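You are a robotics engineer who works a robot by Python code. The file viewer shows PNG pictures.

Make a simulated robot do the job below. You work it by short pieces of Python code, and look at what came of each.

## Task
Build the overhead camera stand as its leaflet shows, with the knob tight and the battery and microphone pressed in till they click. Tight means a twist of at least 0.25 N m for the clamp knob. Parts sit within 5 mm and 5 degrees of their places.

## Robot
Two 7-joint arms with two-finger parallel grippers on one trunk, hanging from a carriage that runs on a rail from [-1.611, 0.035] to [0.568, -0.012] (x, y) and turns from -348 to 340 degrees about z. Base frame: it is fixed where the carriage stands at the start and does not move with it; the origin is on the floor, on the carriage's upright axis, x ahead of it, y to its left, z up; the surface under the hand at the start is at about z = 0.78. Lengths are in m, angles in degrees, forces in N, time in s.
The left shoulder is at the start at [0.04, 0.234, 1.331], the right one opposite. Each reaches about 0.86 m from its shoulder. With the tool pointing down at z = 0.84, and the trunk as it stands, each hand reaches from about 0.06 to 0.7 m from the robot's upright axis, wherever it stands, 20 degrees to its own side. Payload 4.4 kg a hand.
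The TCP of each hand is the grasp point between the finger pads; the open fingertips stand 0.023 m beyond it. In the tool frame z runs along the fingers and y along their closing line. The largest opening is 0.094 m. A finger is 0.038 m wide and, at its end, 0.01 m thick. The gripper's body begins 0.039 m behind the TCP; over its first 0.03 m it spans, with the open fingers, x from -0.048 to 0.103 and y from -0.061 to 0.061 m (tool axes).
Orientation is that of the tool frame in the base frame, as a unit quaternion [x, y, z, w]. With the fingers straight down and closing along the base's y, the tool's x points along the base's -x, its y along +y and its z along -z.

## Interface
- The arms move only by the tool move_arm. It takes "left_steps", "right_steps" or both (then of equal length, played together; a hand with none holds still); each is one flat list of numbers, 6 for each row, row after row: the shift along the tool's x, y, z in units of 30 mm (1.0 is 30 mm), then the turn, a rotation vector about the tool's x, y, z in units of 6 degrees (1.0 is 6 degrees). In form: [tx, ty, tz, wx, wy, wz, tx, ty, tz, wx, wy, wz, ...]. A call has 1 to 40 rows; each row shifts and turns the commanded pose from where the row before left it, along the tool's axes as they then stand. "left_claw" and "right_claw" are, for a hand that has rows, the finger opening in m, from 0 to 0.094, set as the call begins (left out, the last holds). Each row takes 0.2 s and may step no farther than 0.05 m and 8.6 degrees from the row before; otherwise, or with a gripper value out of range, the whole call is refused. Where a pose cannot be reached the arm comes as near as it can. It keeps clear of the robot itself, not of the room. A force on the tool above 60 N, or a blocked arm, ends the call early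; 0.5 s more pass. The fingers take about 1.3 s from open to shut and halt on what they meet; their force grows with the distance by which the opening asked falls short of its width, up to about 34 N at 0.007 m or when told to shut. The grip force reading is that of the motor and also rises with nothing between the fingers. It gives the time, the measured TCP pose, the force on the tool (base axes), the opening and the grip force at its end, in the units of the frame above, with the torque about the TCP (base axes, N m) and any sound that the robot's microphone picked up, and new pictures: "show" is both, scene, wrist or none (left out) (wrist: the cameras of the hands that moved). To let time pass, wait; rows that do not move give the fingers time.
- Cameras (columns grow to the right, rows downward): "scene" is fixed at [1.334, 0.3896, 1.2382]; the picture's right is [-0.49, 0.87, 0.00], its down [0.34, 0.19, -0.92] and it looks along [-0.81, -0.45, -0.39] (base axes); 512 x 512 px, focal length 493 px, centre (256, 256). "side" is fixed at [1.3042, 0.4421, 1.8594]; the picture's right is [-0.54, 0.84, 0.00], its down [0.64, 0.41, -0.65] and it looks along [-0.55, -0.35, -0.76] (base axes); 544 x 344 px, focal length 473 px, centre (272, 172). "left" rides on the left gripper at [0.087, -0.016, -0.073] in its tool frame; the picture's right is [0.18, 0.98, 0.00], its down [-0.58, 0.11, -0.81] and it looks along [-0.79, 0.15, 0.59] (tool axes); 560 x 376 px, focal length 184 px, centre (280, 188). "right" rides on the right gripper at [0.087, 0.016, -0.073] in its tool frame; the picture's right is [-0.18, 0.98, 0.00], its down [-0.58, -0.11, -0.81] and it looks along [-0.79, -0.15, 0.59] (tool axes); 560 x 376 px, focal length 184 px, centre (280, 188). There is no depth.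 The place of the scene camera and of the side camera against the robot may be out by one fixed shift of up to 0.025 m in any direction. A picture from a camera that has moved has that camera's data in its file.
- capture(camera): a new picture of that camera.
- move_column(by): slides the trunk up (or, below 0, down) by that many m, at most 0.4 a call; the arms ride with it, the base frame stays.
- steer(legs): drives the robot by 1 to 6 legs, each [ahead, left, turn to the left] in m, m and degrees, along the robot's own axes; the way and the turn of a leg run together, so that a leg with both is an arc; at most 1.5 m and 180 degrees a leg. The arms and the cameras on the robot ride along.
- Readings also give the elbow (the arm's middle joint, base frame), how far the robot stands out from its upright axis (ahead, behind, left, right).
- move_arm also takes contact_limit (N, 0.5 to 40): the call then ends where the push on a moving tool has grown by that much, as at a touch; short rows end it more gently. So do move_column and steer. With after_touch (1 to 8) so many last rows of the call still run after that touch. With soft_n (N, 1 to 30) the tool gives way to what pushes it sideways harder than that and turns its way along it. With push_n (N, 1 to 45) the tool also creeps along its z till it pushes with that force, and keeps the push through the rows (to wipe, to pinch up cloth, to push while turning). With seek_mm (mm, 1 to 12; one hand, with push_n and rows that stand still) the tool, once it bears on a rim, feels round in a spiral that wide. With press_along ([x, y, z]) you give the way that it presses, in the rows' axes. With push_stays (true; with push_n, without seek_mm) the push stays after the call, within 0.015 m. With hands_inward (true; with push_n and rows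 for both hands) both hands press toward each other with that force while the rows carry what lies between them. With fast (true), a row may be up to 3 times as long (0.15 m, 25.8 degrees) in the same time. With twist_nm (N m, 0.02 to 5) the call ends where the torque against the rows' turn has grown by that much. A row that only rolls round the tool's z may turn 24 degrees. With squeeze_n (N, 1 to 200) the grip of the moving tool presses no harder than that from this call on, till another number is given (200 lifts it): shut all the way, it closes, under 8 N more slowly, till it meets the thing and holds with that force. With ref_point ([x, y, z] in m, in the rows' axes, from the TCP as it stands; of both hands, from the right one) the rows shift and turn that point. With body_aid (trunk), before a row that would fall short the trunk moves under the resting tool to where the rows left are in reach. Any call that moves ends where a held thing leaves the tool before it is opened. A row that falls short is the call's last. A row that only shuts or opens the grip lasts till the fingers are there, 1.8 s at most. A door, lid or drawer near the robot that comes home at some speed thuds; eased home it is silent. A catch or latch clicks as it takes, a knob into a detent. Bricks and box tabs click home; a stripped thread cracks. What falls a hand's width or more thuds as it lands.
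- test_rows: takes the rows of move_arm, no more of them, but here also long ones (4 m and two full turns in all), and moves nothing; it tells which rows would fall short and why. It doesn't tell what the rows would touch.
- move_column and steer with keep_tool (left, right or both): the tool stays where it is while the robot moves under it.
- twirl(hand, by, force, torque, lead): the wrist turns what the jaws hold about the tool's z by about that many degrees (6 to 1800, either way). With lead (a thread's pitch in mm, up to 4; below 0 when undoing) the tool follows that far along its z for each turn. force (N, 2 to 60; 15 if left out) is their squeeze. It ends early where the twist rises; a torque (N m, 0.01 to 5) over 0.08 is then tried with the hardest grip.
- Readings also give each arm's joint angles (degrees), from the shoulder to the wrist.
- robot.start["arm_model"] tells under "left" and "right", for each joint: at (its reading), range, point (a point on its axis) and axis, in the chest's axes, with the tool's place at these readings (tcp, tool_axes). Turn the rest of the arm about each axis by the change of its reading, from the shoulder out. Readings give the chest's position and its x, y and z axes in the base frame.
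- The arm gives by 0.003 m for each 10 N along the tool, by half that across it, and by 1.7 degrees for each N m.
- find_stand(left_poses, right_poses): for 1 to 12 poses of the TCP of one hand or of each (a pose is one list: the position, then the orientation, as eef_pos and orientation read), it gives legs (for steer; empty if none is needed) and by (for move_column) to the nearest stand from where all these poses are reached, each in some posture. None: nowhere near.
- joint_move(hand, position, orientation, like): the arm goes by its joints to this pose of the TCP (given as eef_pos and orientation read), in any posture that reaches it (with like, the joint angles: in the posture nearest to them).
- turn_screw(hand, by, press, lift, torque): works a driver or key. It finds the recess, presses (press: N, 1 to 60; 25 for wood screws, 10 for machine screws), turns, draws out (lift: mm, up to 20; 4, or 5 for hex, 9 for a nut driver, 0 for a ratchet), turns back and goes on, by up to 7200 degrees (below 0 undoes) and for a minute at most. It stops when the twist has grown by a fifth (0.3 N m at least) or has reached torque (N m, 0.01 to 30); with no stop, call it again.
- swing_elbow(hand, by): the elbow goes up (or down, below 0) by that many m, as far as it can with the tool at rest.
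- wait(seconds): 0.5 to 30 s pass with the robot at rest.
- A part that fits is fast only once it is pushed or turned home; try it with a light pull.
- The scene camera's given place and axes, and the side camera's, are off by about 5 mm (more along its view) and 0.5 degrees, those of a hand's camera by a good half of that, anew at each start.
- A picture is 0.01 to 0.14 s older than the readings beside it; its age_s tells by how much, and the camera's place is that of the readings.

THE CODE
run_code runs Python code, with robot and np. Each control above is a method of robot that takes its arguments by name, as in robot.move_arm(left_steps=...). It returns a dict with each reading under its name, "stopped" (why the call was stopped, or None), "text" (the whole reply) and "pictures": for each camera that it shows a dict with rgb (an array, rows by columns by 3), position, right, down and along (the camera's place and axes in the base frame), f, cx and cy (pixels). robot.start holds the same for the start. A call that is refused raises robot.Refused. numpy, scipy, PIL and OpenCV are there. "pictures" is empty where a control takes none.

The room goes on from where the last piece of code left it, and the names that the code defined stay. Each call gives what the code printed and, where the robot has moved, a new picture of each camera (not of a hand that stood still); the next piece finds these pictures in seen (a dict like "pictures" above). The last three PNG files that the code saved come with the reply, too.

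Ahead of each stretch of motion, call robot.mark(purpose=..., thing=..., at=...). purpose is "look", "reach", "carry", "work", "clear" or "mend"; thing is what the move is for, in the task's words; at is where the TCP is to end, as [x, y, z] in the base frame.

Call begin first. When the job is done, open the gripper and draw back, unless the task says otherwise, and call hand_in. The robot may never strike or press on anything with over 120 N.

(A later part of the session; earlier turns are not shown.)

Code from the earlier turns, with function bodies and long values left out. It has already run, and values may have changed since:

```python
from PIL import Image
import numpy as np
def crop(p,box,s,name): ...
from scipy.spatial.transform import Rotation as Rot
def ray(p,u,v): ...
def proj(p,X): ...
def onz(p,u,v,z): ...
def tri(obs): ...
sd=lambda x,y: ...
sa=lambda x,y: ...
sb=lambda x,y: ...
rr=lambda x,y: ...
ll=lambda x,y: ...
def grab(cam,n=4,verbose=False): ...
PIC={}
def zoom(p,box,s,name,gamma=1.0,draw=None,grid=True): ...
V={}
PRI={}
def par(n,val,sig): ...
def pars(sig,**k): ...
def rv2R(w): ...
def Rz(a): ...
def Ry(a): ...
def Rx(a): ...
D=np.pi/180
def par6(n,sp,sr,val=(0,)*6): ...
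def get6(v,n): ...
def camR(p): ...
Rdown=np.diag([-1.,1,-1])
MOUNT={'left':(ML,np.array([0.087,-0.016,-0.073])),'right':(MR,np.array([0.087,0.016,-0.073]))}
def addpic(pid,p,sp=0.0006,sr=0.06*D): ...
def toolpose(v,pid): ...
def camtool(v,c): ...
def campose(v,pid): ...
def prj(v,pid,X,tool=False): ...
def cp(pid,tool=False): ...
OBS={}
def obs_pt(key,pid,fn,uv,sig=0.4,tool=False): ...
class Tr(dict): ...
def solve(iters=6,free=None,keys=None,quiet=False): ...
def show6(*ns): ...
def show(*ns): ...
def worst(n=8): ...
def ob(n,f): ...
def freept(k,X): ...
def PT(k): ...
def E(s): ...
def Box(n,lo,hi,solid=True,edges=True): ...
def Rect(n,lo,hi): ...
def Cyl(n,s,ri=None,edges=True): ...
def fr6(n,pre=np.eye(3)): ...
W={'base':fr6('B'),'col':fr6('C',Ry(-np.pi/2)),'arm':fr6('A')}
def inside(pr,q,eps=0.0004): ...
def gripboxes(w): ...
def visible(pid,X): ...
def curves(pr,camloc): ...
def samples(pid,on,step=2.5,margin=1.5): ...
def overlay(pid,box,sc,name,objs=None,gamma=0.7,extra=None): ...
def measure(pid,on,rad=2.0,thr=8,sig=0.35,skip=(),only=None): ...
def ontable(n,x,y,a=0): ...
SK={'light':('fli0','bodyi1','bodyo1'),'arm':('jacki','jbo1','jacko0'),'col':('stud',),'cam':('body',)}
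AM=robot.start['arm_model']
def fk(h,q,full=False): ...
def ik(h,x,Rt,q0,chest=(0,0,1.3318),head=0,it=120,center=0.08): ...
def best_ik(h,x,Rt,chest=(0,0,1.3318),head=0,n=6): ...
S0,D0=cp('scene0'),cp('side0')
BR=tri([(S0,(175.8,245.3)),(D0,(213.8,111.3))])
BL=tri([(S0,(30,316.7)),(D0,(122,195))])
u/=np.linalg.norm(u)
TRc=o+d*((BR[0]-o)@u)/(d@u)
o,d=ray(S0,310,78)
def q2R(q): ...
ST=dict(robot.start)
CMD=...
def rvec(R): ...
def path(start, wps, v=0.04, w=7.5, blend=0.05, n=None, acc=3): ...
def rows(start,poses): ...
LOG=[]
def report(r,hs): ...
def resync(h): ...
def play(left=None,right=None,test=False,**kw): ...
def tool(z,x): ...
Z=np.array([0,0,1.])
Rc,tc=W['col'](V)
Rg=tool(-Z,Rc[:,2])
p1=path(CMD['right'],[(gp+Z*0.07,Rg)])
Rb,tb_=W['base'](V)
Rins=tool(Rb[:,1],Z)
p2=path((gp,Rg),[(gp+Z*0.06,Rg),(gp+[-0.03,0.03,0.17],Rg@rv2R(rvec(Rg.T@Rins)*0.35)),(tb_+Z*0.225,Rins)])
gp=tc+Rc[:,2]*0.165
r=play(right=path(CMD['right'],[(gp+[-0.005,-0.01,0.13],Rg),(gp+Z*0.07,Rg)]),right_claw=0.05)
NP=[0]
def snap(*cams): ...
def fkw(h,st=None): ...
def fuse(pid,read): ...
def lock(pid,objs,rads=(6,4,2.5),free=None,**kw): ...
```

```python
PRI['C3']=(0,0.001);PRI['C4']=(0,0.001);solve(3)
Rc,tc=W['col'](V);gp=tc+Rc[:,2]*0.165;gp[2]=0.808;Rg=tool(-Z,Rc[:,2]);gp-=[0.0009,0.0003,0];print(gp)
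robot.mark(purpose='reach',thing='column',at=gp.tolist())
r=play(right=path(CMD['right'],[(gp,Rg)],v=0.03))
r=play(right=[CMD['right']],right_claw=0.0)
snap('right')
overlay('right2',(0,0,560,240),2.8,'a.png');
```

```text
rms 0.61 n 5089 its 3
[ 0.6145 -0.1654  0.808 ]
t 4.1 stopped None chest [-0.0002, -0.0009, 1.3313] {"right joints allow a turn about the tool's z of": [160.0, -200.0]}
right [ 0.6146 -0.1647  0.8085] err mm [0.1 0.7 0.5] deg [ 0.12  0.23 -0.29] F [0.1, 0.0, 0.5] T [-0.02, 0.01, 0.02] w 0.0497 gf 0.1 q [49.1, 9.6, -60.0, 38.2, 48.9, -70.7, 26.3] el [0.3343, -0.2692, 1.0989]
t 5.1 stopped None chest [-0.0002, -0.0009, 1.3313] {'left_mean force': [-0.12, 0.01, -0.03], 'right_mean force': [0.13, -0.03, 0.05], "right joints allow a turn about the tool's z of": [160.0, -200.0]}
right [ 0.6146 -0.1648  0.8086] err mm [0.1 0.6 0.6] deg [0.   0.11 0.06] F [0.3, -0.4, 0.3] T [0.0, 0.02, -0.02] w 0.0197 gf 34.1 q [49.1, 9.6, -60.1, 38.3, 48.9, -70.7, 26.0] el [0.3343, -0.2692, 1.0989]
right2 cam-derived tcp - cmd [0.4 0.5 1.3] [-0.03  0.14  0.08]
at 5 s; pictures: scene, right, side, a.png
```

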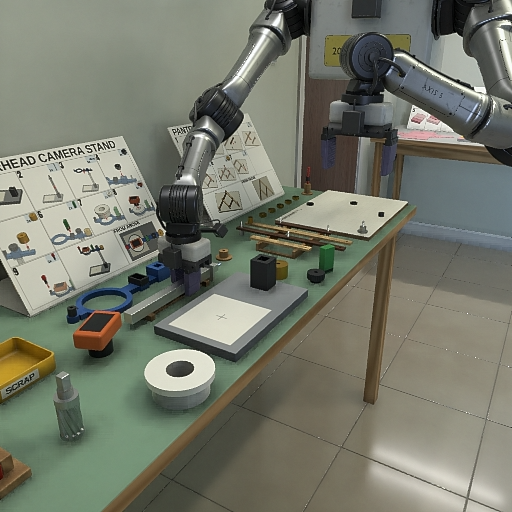

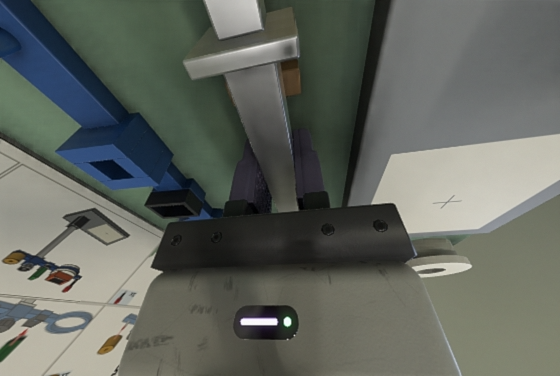

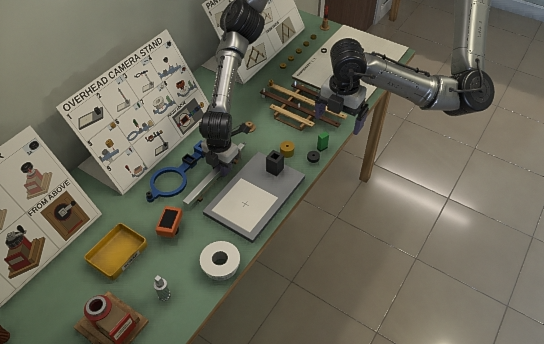

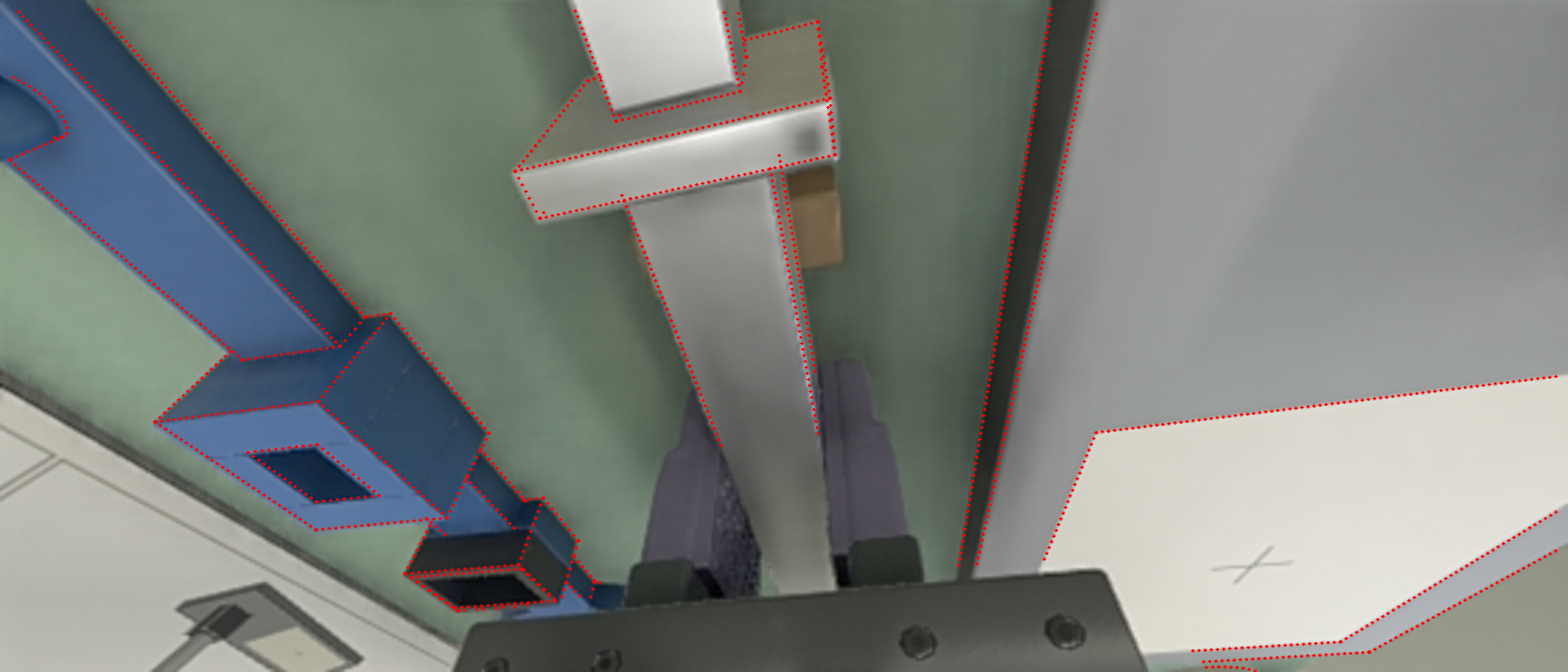

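```python
fuse('right2',PIC['right2']['read'])
lock('right2',['base','arm','col'],(3,2));solve(4)
show6('cright','nright2_','B','C','A')
Rt,pt=toolpose(V,'right2');Rc,tc=W['col'](V);hR,ht=Rt.T@Rc,Rt.T@(tc-pt);print(hR,ht,pt-CMD['right'][0])
hR=np.round(hR);ht[1]=0
Rb,tb_=W['base'](V);Rins=tool(Rb[:,1],Z)
above=tb_+Z*(0.06+0.012)-Rins@ht;print(above)
gp,Rg=CMD['right']
p2=path(CMD['right'],[(gp+Z*0.07,Rg),(np.array([0.565,-0.10,1.04]),Rg@rv2R(rvec(Rg.T@Rins)*0.65)),(above+Z*0.03,Rins),(above,Rins)],w=7)
for p,R in p2: print(p,'foot',p+R@ht,'top',p+R@(ht+hR[:,2]*0.285),'cam',p+R@[0.103,0,-0.039])
t=play(right=p2,test=True)
if 'every row' in t['text'] and min((p+R@ht)[2] for p,R in p2[4:])>0.85:
    robot.mark(purpose='carry',thing='column',at=(above-Z*0.072).tolist())
    r=play(right=p2)
    snap('right','left','scene','side')
```

```text
rms 0.67 n 6309 its 4
cright mm [ 2.2  0.1 -0.5] deg [ 0.29 -0.08  0.09] +- [0.61 0.24 0.81 0.05 0.06 0.1 ]
nright2_ mm [ 0.2 -0.1 -0.4] deg [ 0.05 -0.09 -0.01] +- [0.43 0.43 0.51 0.05 0.06 0.06]
B mm [540.1 -29.3 796.7] deg [ 0.   -0.   -1.26] +- [0.73 0.44 1.04 0.   0.   0.09]
C mm [ 780.4 -168.8  800.3] deg [ 0.04  0.17 -1.28] +- [1.01 0.57 1.04 0.05 0.04 0.09]
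A mm [ 586.6 -263.   780.3] deg [-0.    0.   -3.46] +- [0.78 0.53 1.06 0.   0.   0.09]
[[-0.0022 -0.0024  1.    ]
 [-0.0004  1.      0.0024]
 [-1.     -0.0004 -0.0022]] [-0.1653 -0.0006  0.0085] [0.0006 0.0005 0.0009]
[ 0.5399 -0.0378  1.034 ]
[ 0.6145 -0.1654  0.8145] foot [ 0.7798 -0.1689  0.8061] top [ 0.4949 -0.1629  0.8061] cam [ 0.5115 -0.1632  0.8535]
[ 0.6145 -0.1654  0.8341] foot [ 0.7798 -0.1689  0.8256] top [ 0.4948 -0.1628  0.8257] cam [ 0.5115 -0.1632  0.8731]
[ 0.6137 -0.1643  0.8623] foot [ 0.7788 -0.1698  0.8516] top [ 0.494  -0.1601  0.8554] cam [ 0.5113 -0.1613  0.9026]
[ 0.6111 -0.1609  0.8869] foot [ 0.7753 -0.1725  0.8693] top [ 0.4915 -0.1517  0.885 ] cam [ 0.5106 -0.1556  0.9314]
[ 0.607  -0.1555  0.9025] foot [ 0.7687 -0.1762  0.8735] top [ 0.4884 -0.1386  0.9092] cam [ 0.51   -0.1469  0.9539]
[ 0.6027 -0.1497  0.9168] foot [ 0.7602 -0.179   0.8752] top [ 0.4862 -0.1255  0.9329] cam [ 0.51   -0.1384  0.9753]
[ 0.5983 -0.144   0.9311] foot [ 0.7502 -0.1806  0.8766] top [ 0.4852 -0.1133  0.9569] cam [ 0.5107 -0.1308  0.9966]
[ 0.5939 -0.1382  0.9454] foot [ 0.739  -0.1808  0.878 ] top [ 0.4853 -0.102   0.9811] cam [ 0.512  -0.124   1.0176]
[ 0.5896 -0.1324  0.9597] foot [ 0.7265 -0.1796  0.8795] top [ 0.4863 -0.0917  1.0053] cam [ 0.5137 -0.1181  1.0382]
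[ 0.5852 -0.1267  0.9739] foot [ 0.7129 -0.1769  0.8814] top [ 0.4883 -0.0826  1.0293] cam [ 0.5158 -0.1131  1.0584]
[ 0.5808 -0.1209  0.9882] foot [ 0.6983 -0.1727  0.8837] top [ 0.4912 -0.0746  1.0531] cam [ 0.5183 -0.1089  1.0781]
[ 0.5765 -0.1151  1.0025] foot [ 0.6829 -0.1669  0.8867] top [ 0.4948 -0.0678  1.0765] cam [ 0.5209 -0.1056  1.0971]
[ 0.5721 -0.1094  1.0168] foot [ 0.6668 -0.1595  0.8906] top [ 0.499  -0.0623  1.0994] cam [ 0.5237 -0.1031  1.1155]
[ 0.5678 -0.1033  1.0302] foot [ 0.6502 -0.1503  0.8946] top [ 0.5038 -0.0575  1.1208] cam [ 0.5264 -0.1009  1.1323]
[ 0.5635 -0.0955  1.0398] foot [ 0.6333 -0.1379  0.8959] top [ 0.509  -0.0523  1.1376] cam [ 0.5292 -0.0979  1.1444]
[ 0.5594 -0.086   1.0454] foot [ 0.6165 -0.1224  0.8943] top [ 0.5146 -0.0466  1.1495] cam [ 0.5319 -0.0937  1.1518]
[ 0.5553 -0.0758  1.0493] foot [ 0.5996 -0.1048  0.8925] top [ 0.5203 -0.0412  1.1587] cam [ 0.5343 -0.0894  1.1566]
[ 0.5512 -0.0657  1.0533] foot [ 0.583  -0.086   0.8921] top [ 0.5259 -0.0368  1.1669] cam [ 0.5363 -0.0856  1.1605]
[ 0.5471 -0.0555  1.0572] foot [ 0.5668 -0.0661  0.8932] top [ 0.5314 -0.0334  1.1741] cam [ 0.5378 -0.0822  1.1636]
[ 0.543  -0.0453  1.0611] foot [ 0.5512 -0.0452  0.8958] top [ 0.5366 -0.0308  1.18  ] cam [ 0.5388 -0.079   1.1659]
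[ 0.5403 -0.0387  1.0563] foot [ 0.5414 -0.0313  0.891 ] top [ 0.5397 -0.0295  1.176 ] cam [ 0.5391 -0.0771  1.1596]
[ 0.5399 -0.0378  1.0406] foot [ 0.5401 -0.0293  0.8752] top [ 0.5401 -0.0293  1.1602] cam [ 0.5391 -0.0768  1.1436]
[ 0.5399 -0.0378  1.034 ] foot [ 0.5401 -0.0293  0.8687] top [ 0.5401 -0.0293  1.1537] cam [ 0.5391 -0.0768  1.137 ]
23 rows: every row is in reach
t 10.1 stopped None chest [-0.0004, -0.0009, 1.3315] {"right joints allow a turn about the tool's z of": [70.0, -270.0]}
right [ 0.5401 -0.0375  1.0337] err mm [ 0.2  0.3 -0.3] deg [ 0.12  0.11 -0.11] F [-0.1, 0.5, -2.2] T [-0.02, 0.02, 0.01] w 0.0196 gf 34.2 q [23.7, 6.0, -14.1, 79.4, 98.5, -76.0, 101.5] el [0.2162, -0.2669, 1.0024]
right3 cam-derived tcp - cmd [ 1.2  1.4 -0.5] [ 0.03  0.16 -0.12]
left3 cam-derived tcp - cmd [ 0.3 -1.  -0.4] [-0.02  0.02  0.02]
at 10 s; pictures: scene, right, side
```

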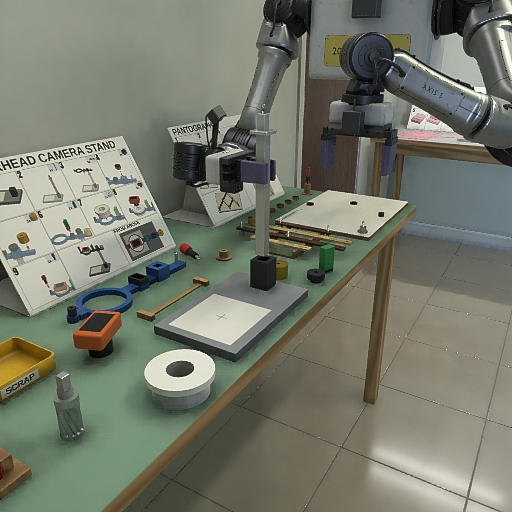

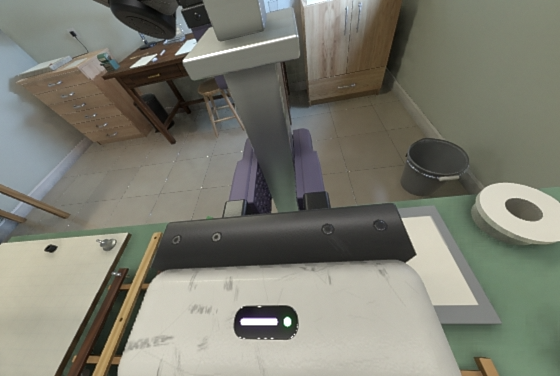

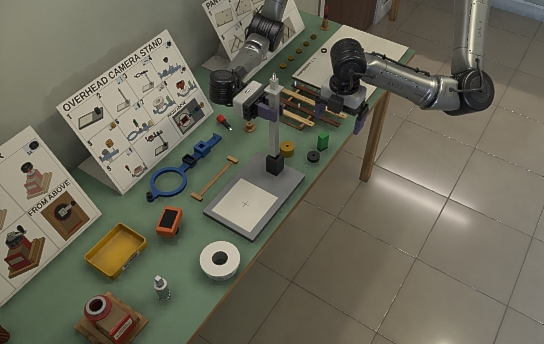

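```python
fuse('right3',PIC['right3']['read']);fuse('left3',PIC['left3']['read'])
def newpose(on,name,R,t,pids,sp=0.003,sr=1*D):
    par6(name,sp,sr,list(t)+[0,0,0]);W[on]=fr6(name,R.copy())
    for p in pids: PIC[p]['W'][on]=W[on]
ids=['right3','left3','scene3','side3']
p,R=CMD['right'];newpose('col','C1_',R@hR,p+R@ht+[0.0005,0.0005,0],ids)
lock('left3',['base','arm'],(3,2,1.5))
for rad in (2,1.5,1.2):
    for pid in ids: measure(pid,'col',rad,skip=('stud',))
    solve(4,free=lambda n:n.startswith(('C1_','nright3','nleft3')))
show6('C1_','B','nright3_','nleft3_')
def relto(a,b):
    Ra,ta=W[a](V);Rb,tb=W[b](V);print(a,'in',b,'mm',np.round(Rb.T@(ta-tb)*1e3,2),'z-axis tilt deg',np.round((Rb.T@Ra)[:2,2]/D,2),'yaw',round(np.arctan2((Rb.T@Ra)[1,0],(Rb.T@Ra)[0,0])/D,2))
relto('col','base')
overlay('left3',(0,0,220,130),6,'a.png');a=overlay('scene3',(225,100,305,300),5,None);b=overlay('side3',(235,60,315,185),8,None);Image.fromarray(np.hstack([a,b])).save('b.png')
```

```text
rms 1.03 n 1386 its 4
rms 0.91 n 1428 its 4
rms 0.84 n 1432 its 4
C1_ mm [541.  -31.5 867.3] deg [ 0.03  0.32 -1.23] +- [0.1  0.1  0.09 0.03 0.04 0.11]
B mm [540.1 -29.3 796.7] deg [ 0.   -0.   -1.26] +- [0.73 0.44 1.04 0.   0.   0.09]
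nright3_ mm [ 0.5 -2.4 -1.3] deg [ 0.22  0.08 -0.08] +- [0.13 0.14 0.09 0.06 0.05 0.09]
nleft3_ mm [0.2 0.5 0.8] deg [ 0.    0.06 -0.02] +- [0.14 0.1  0.12 0.02 0.03 0.01]
col in base mm [ 0.9  -2.19 70.64] z-axis tilt deg [ 0.32 -0.02] yaw -91.23
at 10 s; pictures: a.png, b.png
```

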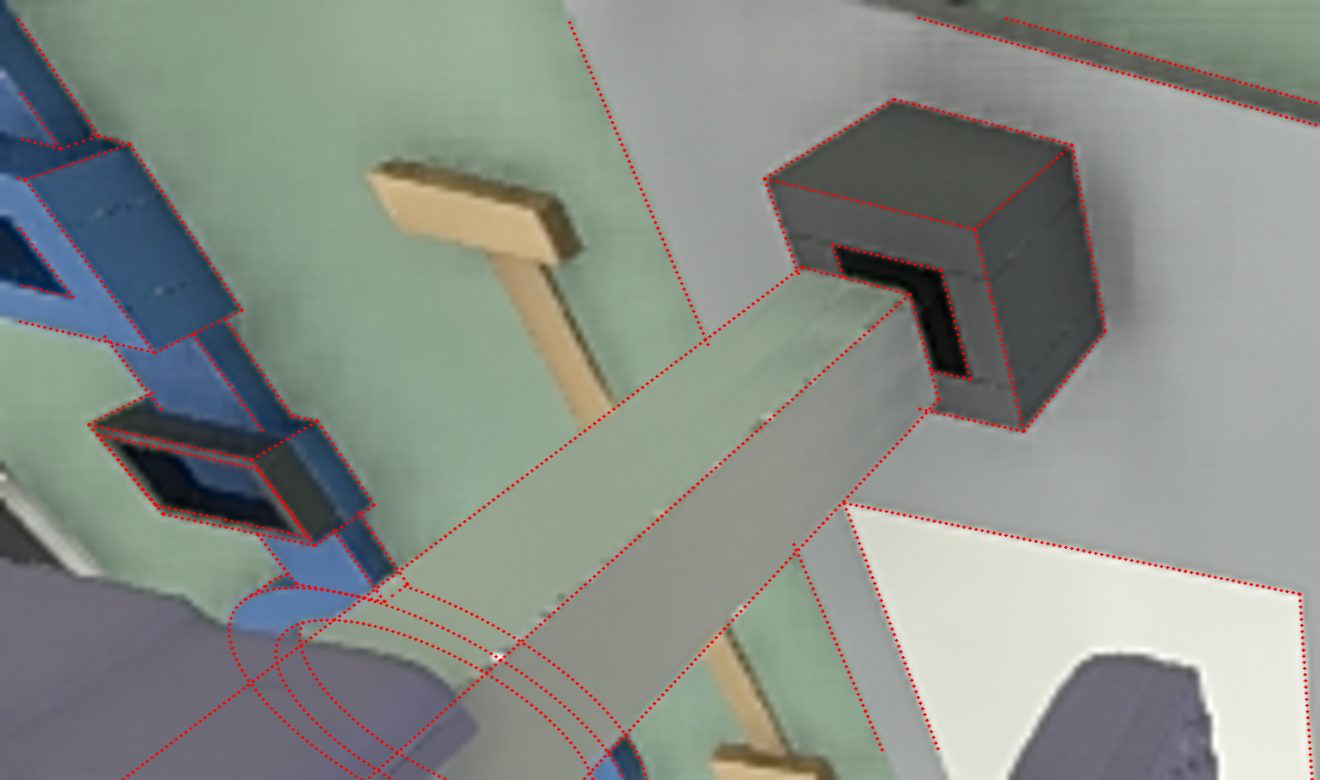

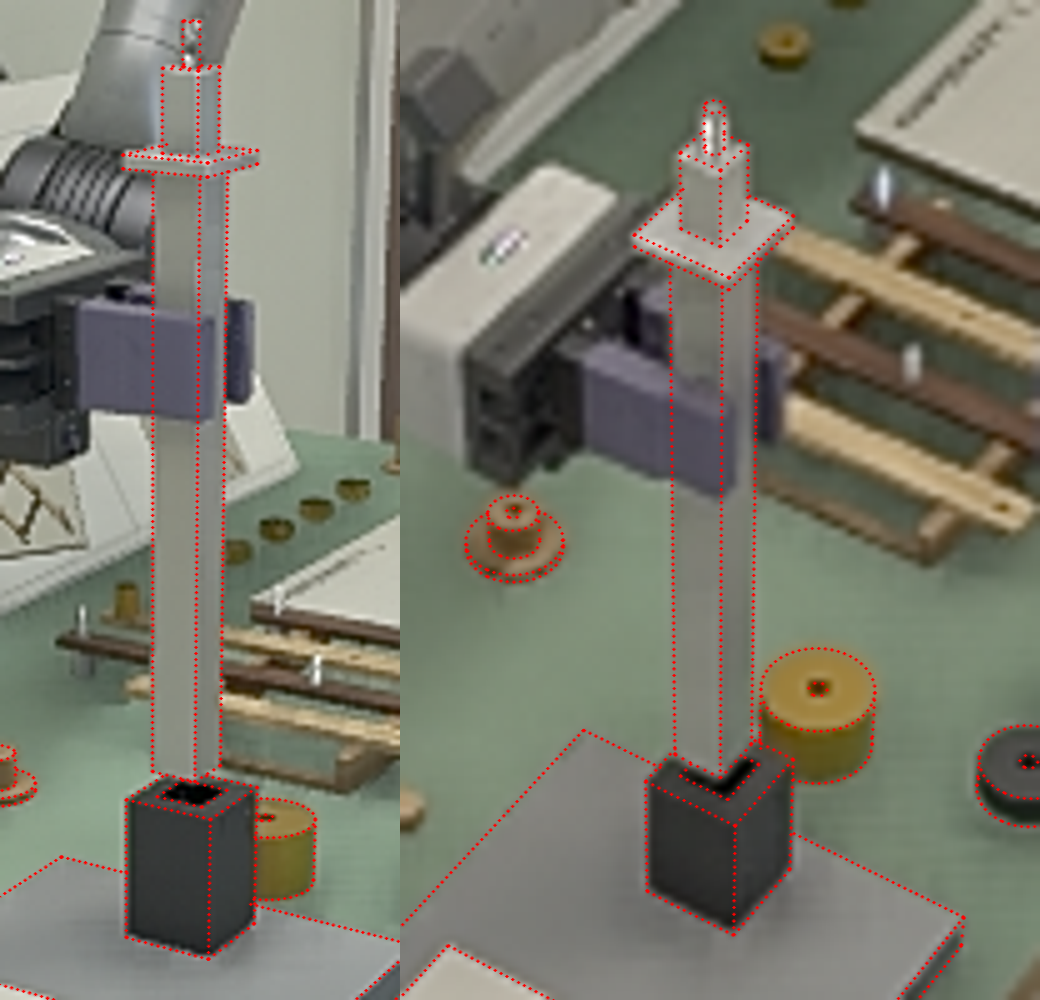

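```python
_vis=visible
def visible(pid,X):
    ok=_vis(pid,X);R,t=campose(V,pid);d=t-X;L=np.linalg.norm(d,axis=1,keepdims=True);d=d/L
    Q=X[:,None]+d[:,None]*np.minimum(np.arange(0,0.45,0.002)[None,:],L)[...,None]
    for h,(pt,Rt,w) in PIC[pid].get('hands',{}).items():
        if h==PIC[pid]['cam']: continue
        q=(Q-pt)@Rt
        for lo,hi in gripboxes(w)+[([-.05,-.055,-.22],[.05,.055,-.06]),([0.04,-.04,-.11],[.11,.04,-.055])]: ok&=~np.all((q>lo)&(q<hi),-1).any(1)
    return ok
def hands(): return {h:(CMD[h][0].copy(),CMD[h][1].copy(),ST[h+'_grip_width']) for h in CMD}
for pid in ids: PIC[pid]['hands']=hands()
_snap=snap
def snap(*cams):
    ids=_snap(*cams)
    for pid in ids:
        PIC[pid]['hands']=hands()
        if 'read' in PIC[pid]: fuse(pid,PIC[pid]['read'])
    return ids
SK['col']=()
for rad in (1.5,1.2):
    for pid in ids:
        measure(pid,'col',rad);measure(pid,'base',rad+(1.5 if pid=='right3' else 0))
    measure('right3','light',2.5,skip=SK['light'])
    solve(4)
worst();show6('cleft','cright','cscene','cside','C1_','B','A','nright3_','nleft3_');show('si','cw','zc0','zc1','cc','ct','zt','zs','rs')
relto('col','base');print(toolpose(V,'right3')[1]-CMD['right'][0])
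Rt,pt=toolpose(V,'right3');Rc,tc=W['col'](V);print(Rt.T@Rc,Rt.T@(tc-pt))
overlay('left3',(110,10,195,85),14,'a.png');overlay('right3',(0,0,560,376),2.5,'b.png');overlay('scene3',(240,230,290,295),16,'c.png');
```

```text
rms 0.69 n 8641 its 4
rms 0.67 n 8624 its 4
[(5.1, ('e:col:tenonz01', 'right2')), (5.0, ('e:arm:bayinx10', 'right1')), (4.0, ('e:col:collarx11', 'scene0')), (3.9, ('e:col:collarz11', 'right2')), (3.8, ('e:arm:bayiny00', 'right0')), (3.5, ('e:arm:barz11', 'left3')), (3.4, ('e:col:tenony01', 'right2')), (3.4, ('e:arm:bary11', 'left0'))]
cleft mm [-7.7 -0.1  6.9] deg [ 0.12 -0.34 -0.32] +- [0.42 0.21 0.52 0.05 0.07 0.08]
cright mm [ 2.7  0.1 -1.6] deg [ 0.27 -0.04 -0.03] +- [0.43 0.19 0.53 0.05 0.05 0.06]
cscene mm [-1.8 10.5 -4.2] deg [0.06 0.41 0.31] +- [1.58 1.22 0.8  0.03 0.03 0.06]
cside mm [ 2.4  6.2 -2.8] deg [ 0.01 -0.07 -0.17] +- [1.8  1.45 1.72 0.04 0.05 0.06]
C1_ mm [540.4 -31.5 867.9] deg [-0.04  0.26 -0.56] +- [0.48 0.36 0.67 0.04 0.04 0.09]
B mm [539.4 -29.1 797.6] deg [ 0.   -0.   -1.16] +- [0.47 0.35 0.72 0.   0.   0.06]
A mm [ 586.5 -262.8  781.2] deg [-0.    0.   -3.33] +- [0.54 0.48 0.74 0.   0.   0.06]
nright3_ mm [-0.2 -1.  -0.7] deg [ 0.04 -0.1  -0.11] +- [0.52 0.56 0.49 0.06 0.06 0.07]
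nleft3_ mm [-0.4  0.6  0.6] deg [-0.01  0.05  0.02] +- [0.43 0.47 0.39 0.05 0.07 0.07]
{'si': ((10.2), (0.1)), 'cw': ((9.7), (0.0)), 'zc0': ((233.3), (0.4)), 'zc1': ((238.4), (0.4)), 'cc': ((17.6), (0.0)), 'ct': ((7.4), (0.0)), 'zt': ((268.2), (0.5)), 'zs': ((283.5), (0.6)), 'rs': ((3.4), (0.2))}
col in base mm [ 1.07 -2.41 70.31] z-axis tilt deg [0.26 0.04] yaw -90.66
[ 0.001   0.0005 -0.0013]
[[ 0.002  -0.0035  1.    ]
 [-0.0058  1.      0.0035]
 [-1.     -0.0058  0.0019]] [-0.1648 -0.0005  0.0056]
at 10 s; pictures: a.png, b.png, c.png
```

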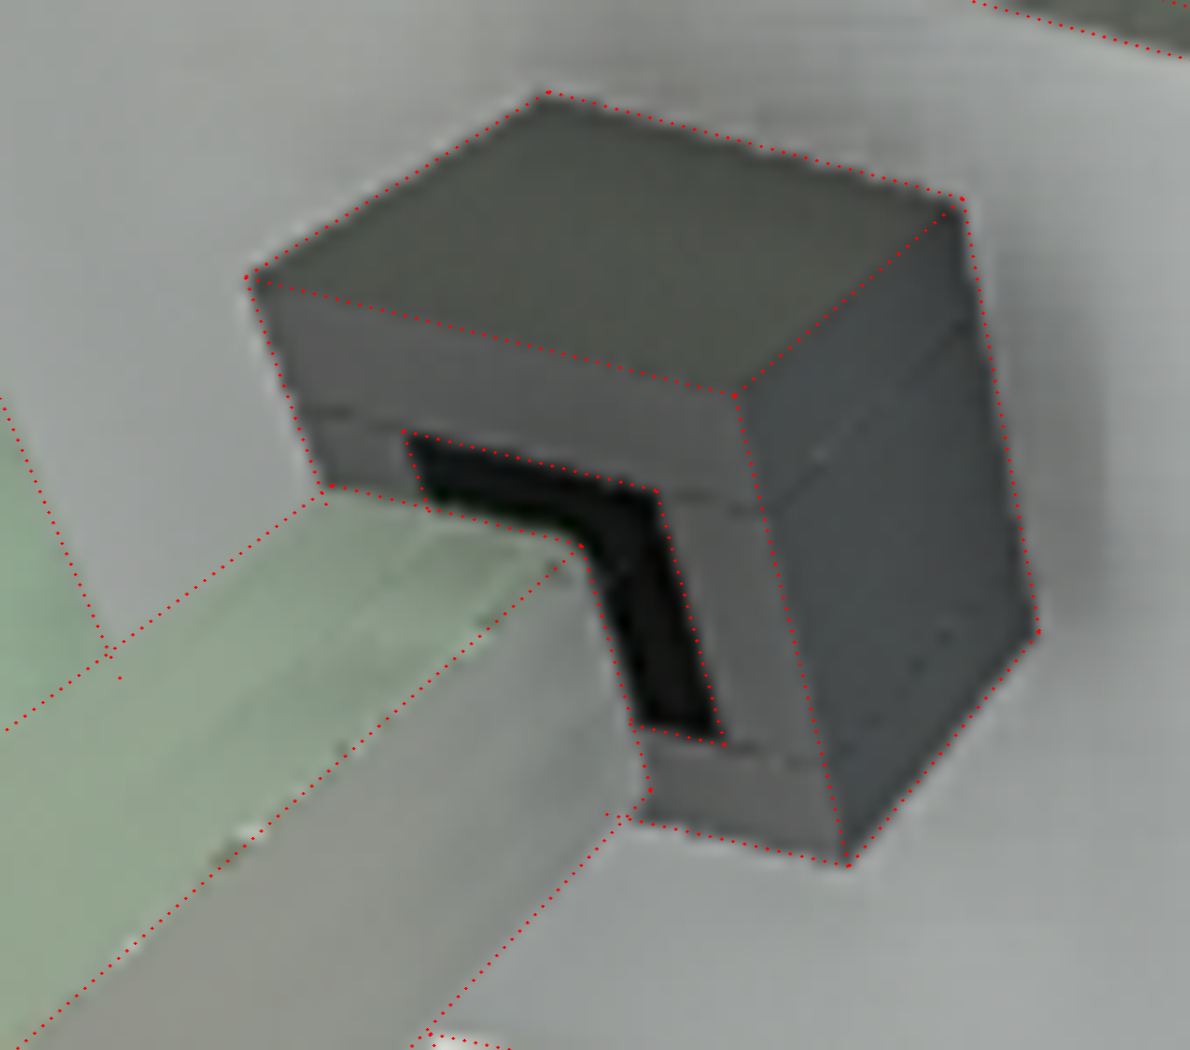

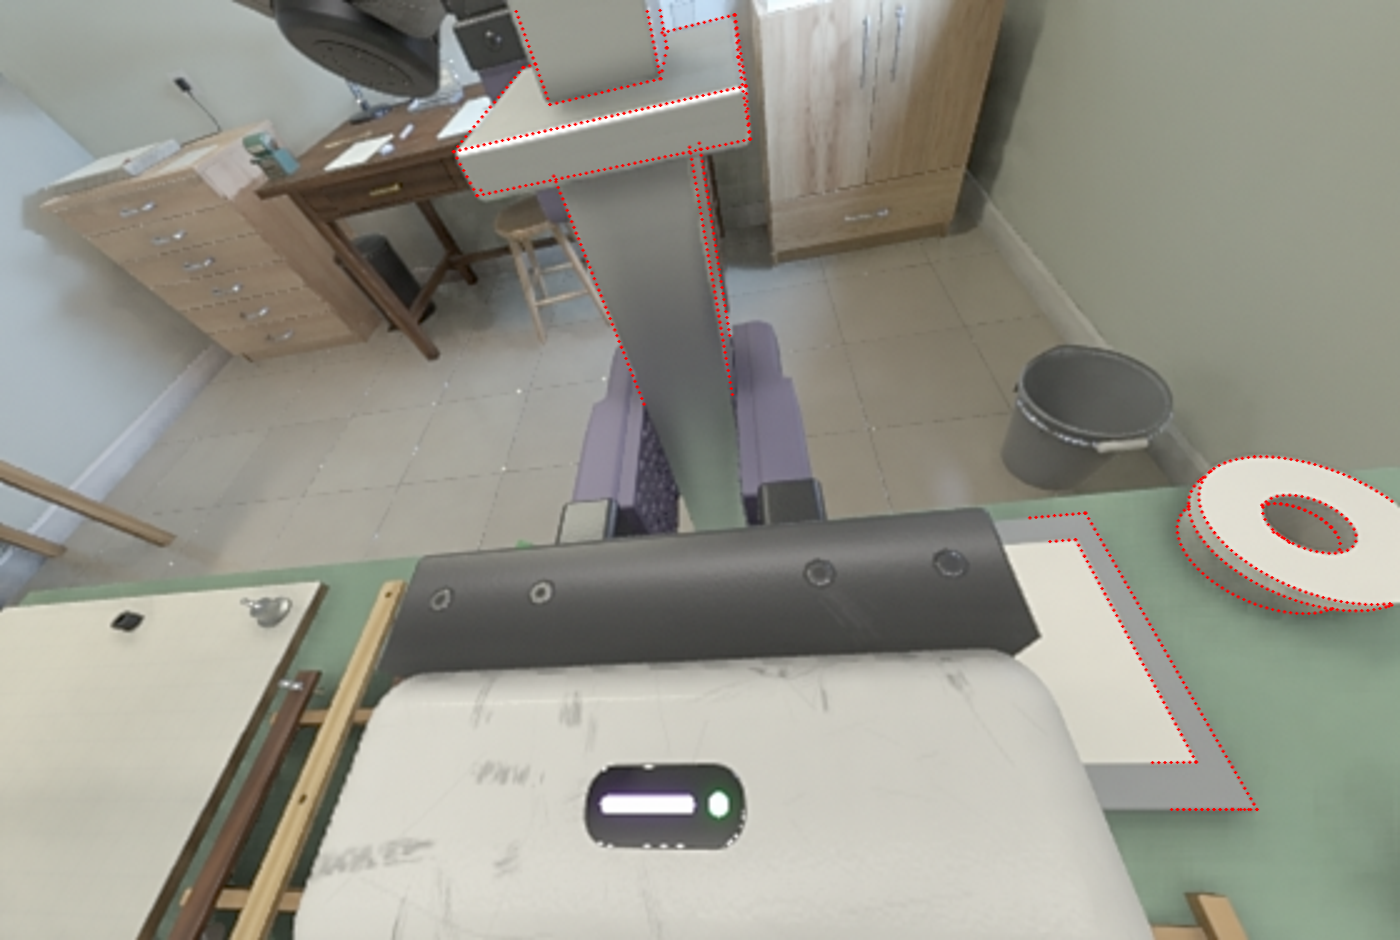

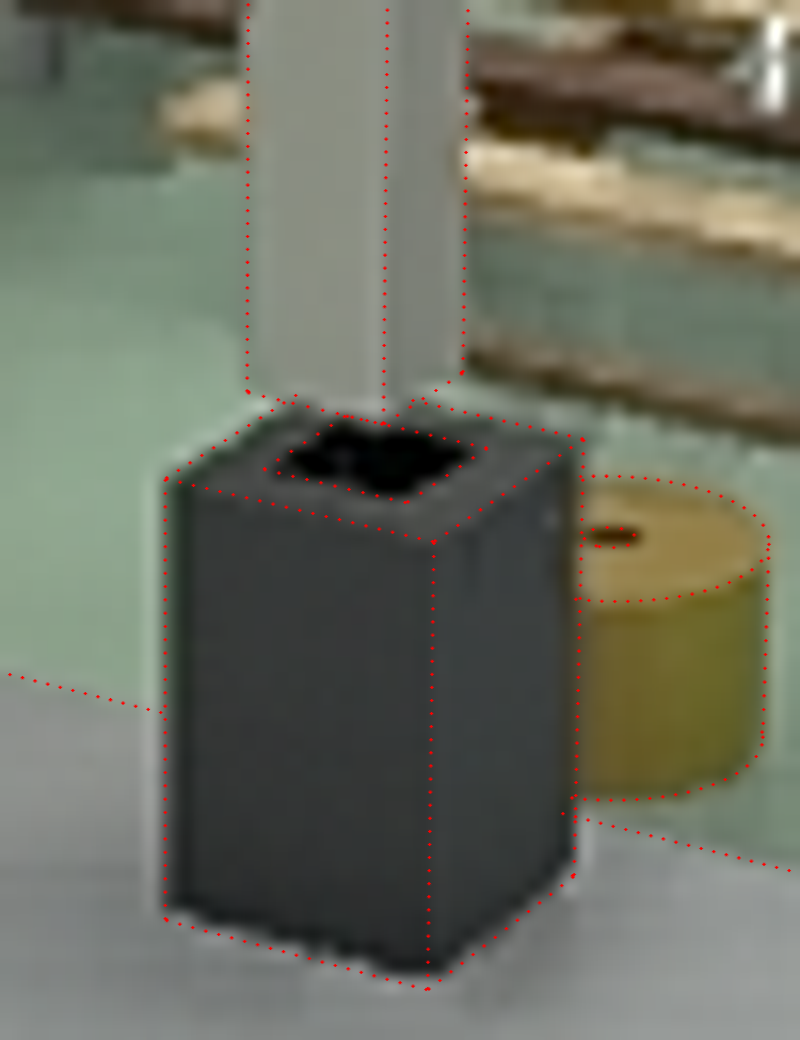

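```python
a=overlay('right2',(170,0,340,220),4.5,None,objs=['col']);b=overlay('right3',(170,0,340,220),4.5,None,objs=['col']);Image.fromarray(np.hstack([a,b])).save('a.png')
for pid in('right2','right3'):
    Rt,pt=toolpose(V,pid);Rc,tc=PIC[pid]['W']['col'](V);print(Rt.T@Rc[:,2],Rt.T@(tc+Rc[:,2]*0.235-pt))
```

```text
[ 1.      0.     -0.0012] [ 0.0697 -0.0001  0.007 ]
[1.     0.0035 0.0019] [0.0702 0.0003 0.0061]
at 10 s; pictures: a.png
```

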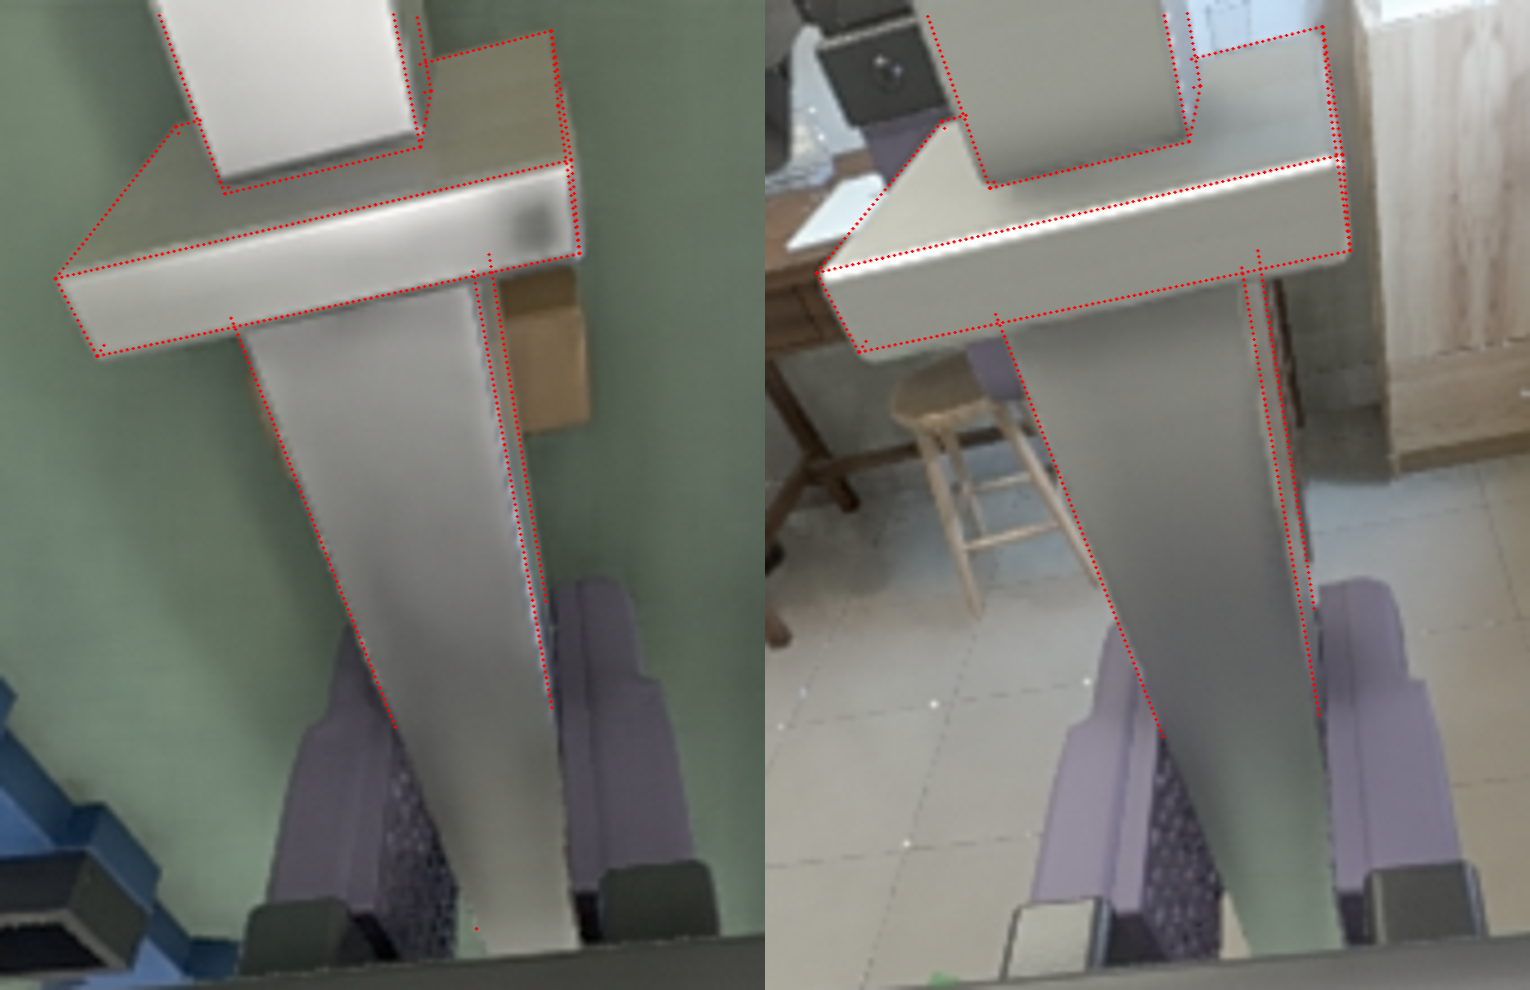

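```python
p,R=CMD['right'];foot=W['col'](V)[1]
dR=Rz(0.3*D)@Ry(-0.2*D);R2=dR@R;p2_=foot+dR@(p-foot)+[-0.00095,0.0022,0]
robot.mark(purpose='carry',thing='column',at=(p2_-Z*0.071).tolist())
ps=[(p2_-Z*d,R2) for d in [0.004,0.007,0.009,0.011,0.013,0.016]+list(np.arange(0.021,0.067,0.005))+[0.069,0.071,0.073,0.075]]
r=play(right=ps,contact_limit=8)
```

```text
t 14.8 stopped stopped in row 20 (right hand): the force on the tool changed by as much as was asked; the commanded pose now lies on the row's line, as far along as the tool got chest [-0.0004, -0.0008, 1.3314] {"right joints allow a turn about the tool's z of": [80.0, -260.0], 'stopped in row 20 (right hand)': "the force on the tool changed by as much as was asked; the commanded pose now lies on the row's line, as far along as the tool got"}
right [ 0.5392 -0.0346  0.9645] err mm [0.8 1.  5.5] deg [-0.11  0.32  0.05] F [-1.9, 0.4, 0.1] T [0.13, 0.16, -0.03] w 0.0196 gf 34.0 q [23.5, 4.4, -14.2, 67.2, 99.6, -77.9, 89.3] el [0.2153, -0.2546, 1.0014]
at 15 s; pictures: scene, right, side
```

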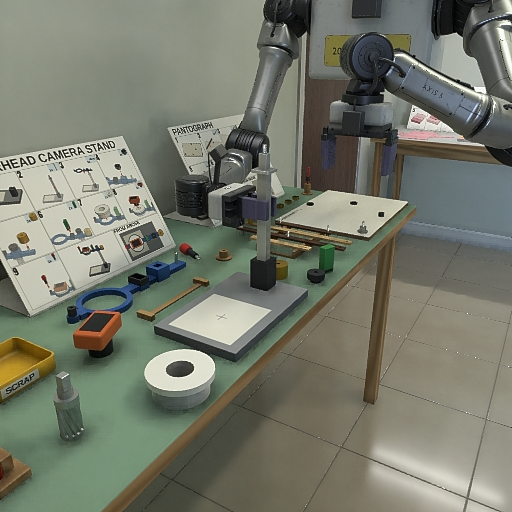

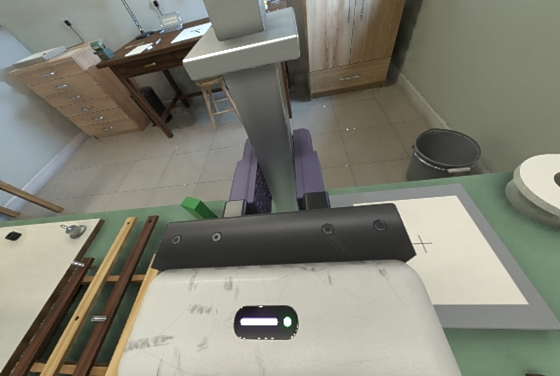

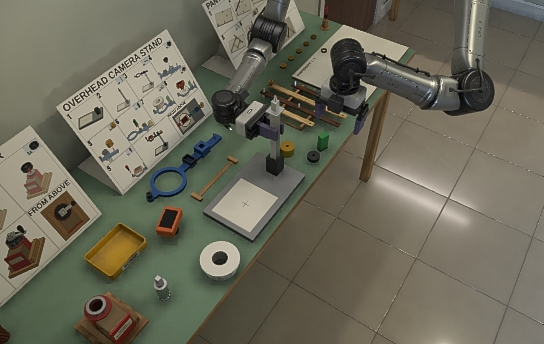

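```python
def syncz(h):
    p,R=CMD[h];p=p.copy();p[2]=ST[h+'_eef_pos'][2];CMD[h]=(p,R)
syncz('right')
ids=snap('right','left','scene','side')
Rc,tc=W['col'](V);Rb,tb_=W['base'](V);newpose('col','C2_',Rb@Rz(-np.pi/2),tb_+Z*0.0005,ids)
lock(ids[0],['base'],(4,2))
for rad in (3,2,1.3):
    for pid in ids: measure(pid,'col',rad);measure(pid,'base',1.3)
    solve(4,free=lambda n:n.startswith(('C2_','nright4','nleft4')),quiet=True)
relto('col','base');print(toolpose(V,ids[0])[1]-CMD['right'][0])
if (W['col'](V)[1]-tb_)[2]<0.0015:
    p,R=CMD['right'];back=p-R[:,2]*0.06
    robot.mark(purpose='clear',thing='column',at=back.tolist())
    r=play(right=[CMD['right']],right_claw=0.06)
    Ra,ta_=W['arm'](V);ga=ta_+Z*0.028;Rga=tool(-Z,-Ra[:,0])
    ps=path(CMD['right'],[(back,R),(ga+Z*0.06,Rga)],blend=0.025)
    t=play(right=ps,test=True)
    if 'every row' in t['text']:
        robot.mark(purpose='reach',thing='arm of the stand',at=ga.tolist())
        r=play(right=ps)
        ids=snap('right','left','scene','side')
        overlay(ids[0],(0,0,560,240),2.8,'a.png')
```

```text
right4 cam-derived tcp - cmd [1.4 1.1 0. ] [-0.19  0.38  0.13]
left4 cam-derived tcp - cmd [ 0.3 -0.7 -0.5] [-0.01  0.03  0.03]
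col in base mm [0.44 0.26 1.22] z-axis tilt deg [0.06 0.04] yaw -89.69
[ 0.0011  0.0013 -0.0007]
t 15.7 stopped None chest [-0.0002, -0.0009, 1.3315] {'left_mean force': [-0.04, -0.27, 0.05], 'right_mean force': [-0.94, 0.43, 0.38], "right joints allow a turn about the tool's z of": [80.0, -260.0]}
right [ 0.5403 -0.0348  0.9641] err mm [ 1.9  0.8 -0.4] deg [0.17 0.03 0.1 ] F [0.3, -0.8, -0.1] T [0.02, -0.01, 0.0] w 0.0595 gf 0.0 q [23.6, 4.3, -14.0, 66.7, 99.8, -78.1, 88.6] el [0.2153, -0.2544, 1.0008]
21 rows: every row is in reach
t 20.4 stopped None chest [-0.0002, -0.0008, 1.3315] {"right joints allow a turn about the tool's z of": [190.0, -210.0]}
right [ 0.5871 -0.2626  0.8679] err mm [ 0.6  0.2 -1.3] deg [-0.   -0.11  0.  ] F [0.5, -0.7, 0.7] T [0.03, 0.03, -0.02] w 0.0595 gf 0.1 q [42.8, 27.0, -51.1, 65.0, 47.9, -82.7, 29.4] el [0.2903, -0.3839, 1.0883]
right5 cam-derived tcp - cmd [-0.1  2.7 -0.1] [-0.03 -0.12  0.12]
left5 cam-derived tcp - cmd [ 0.7 -0.8 -0.3] [-0.01  0.01  0.03]
at 20 s; pictures: scene, right, side, a.png
```

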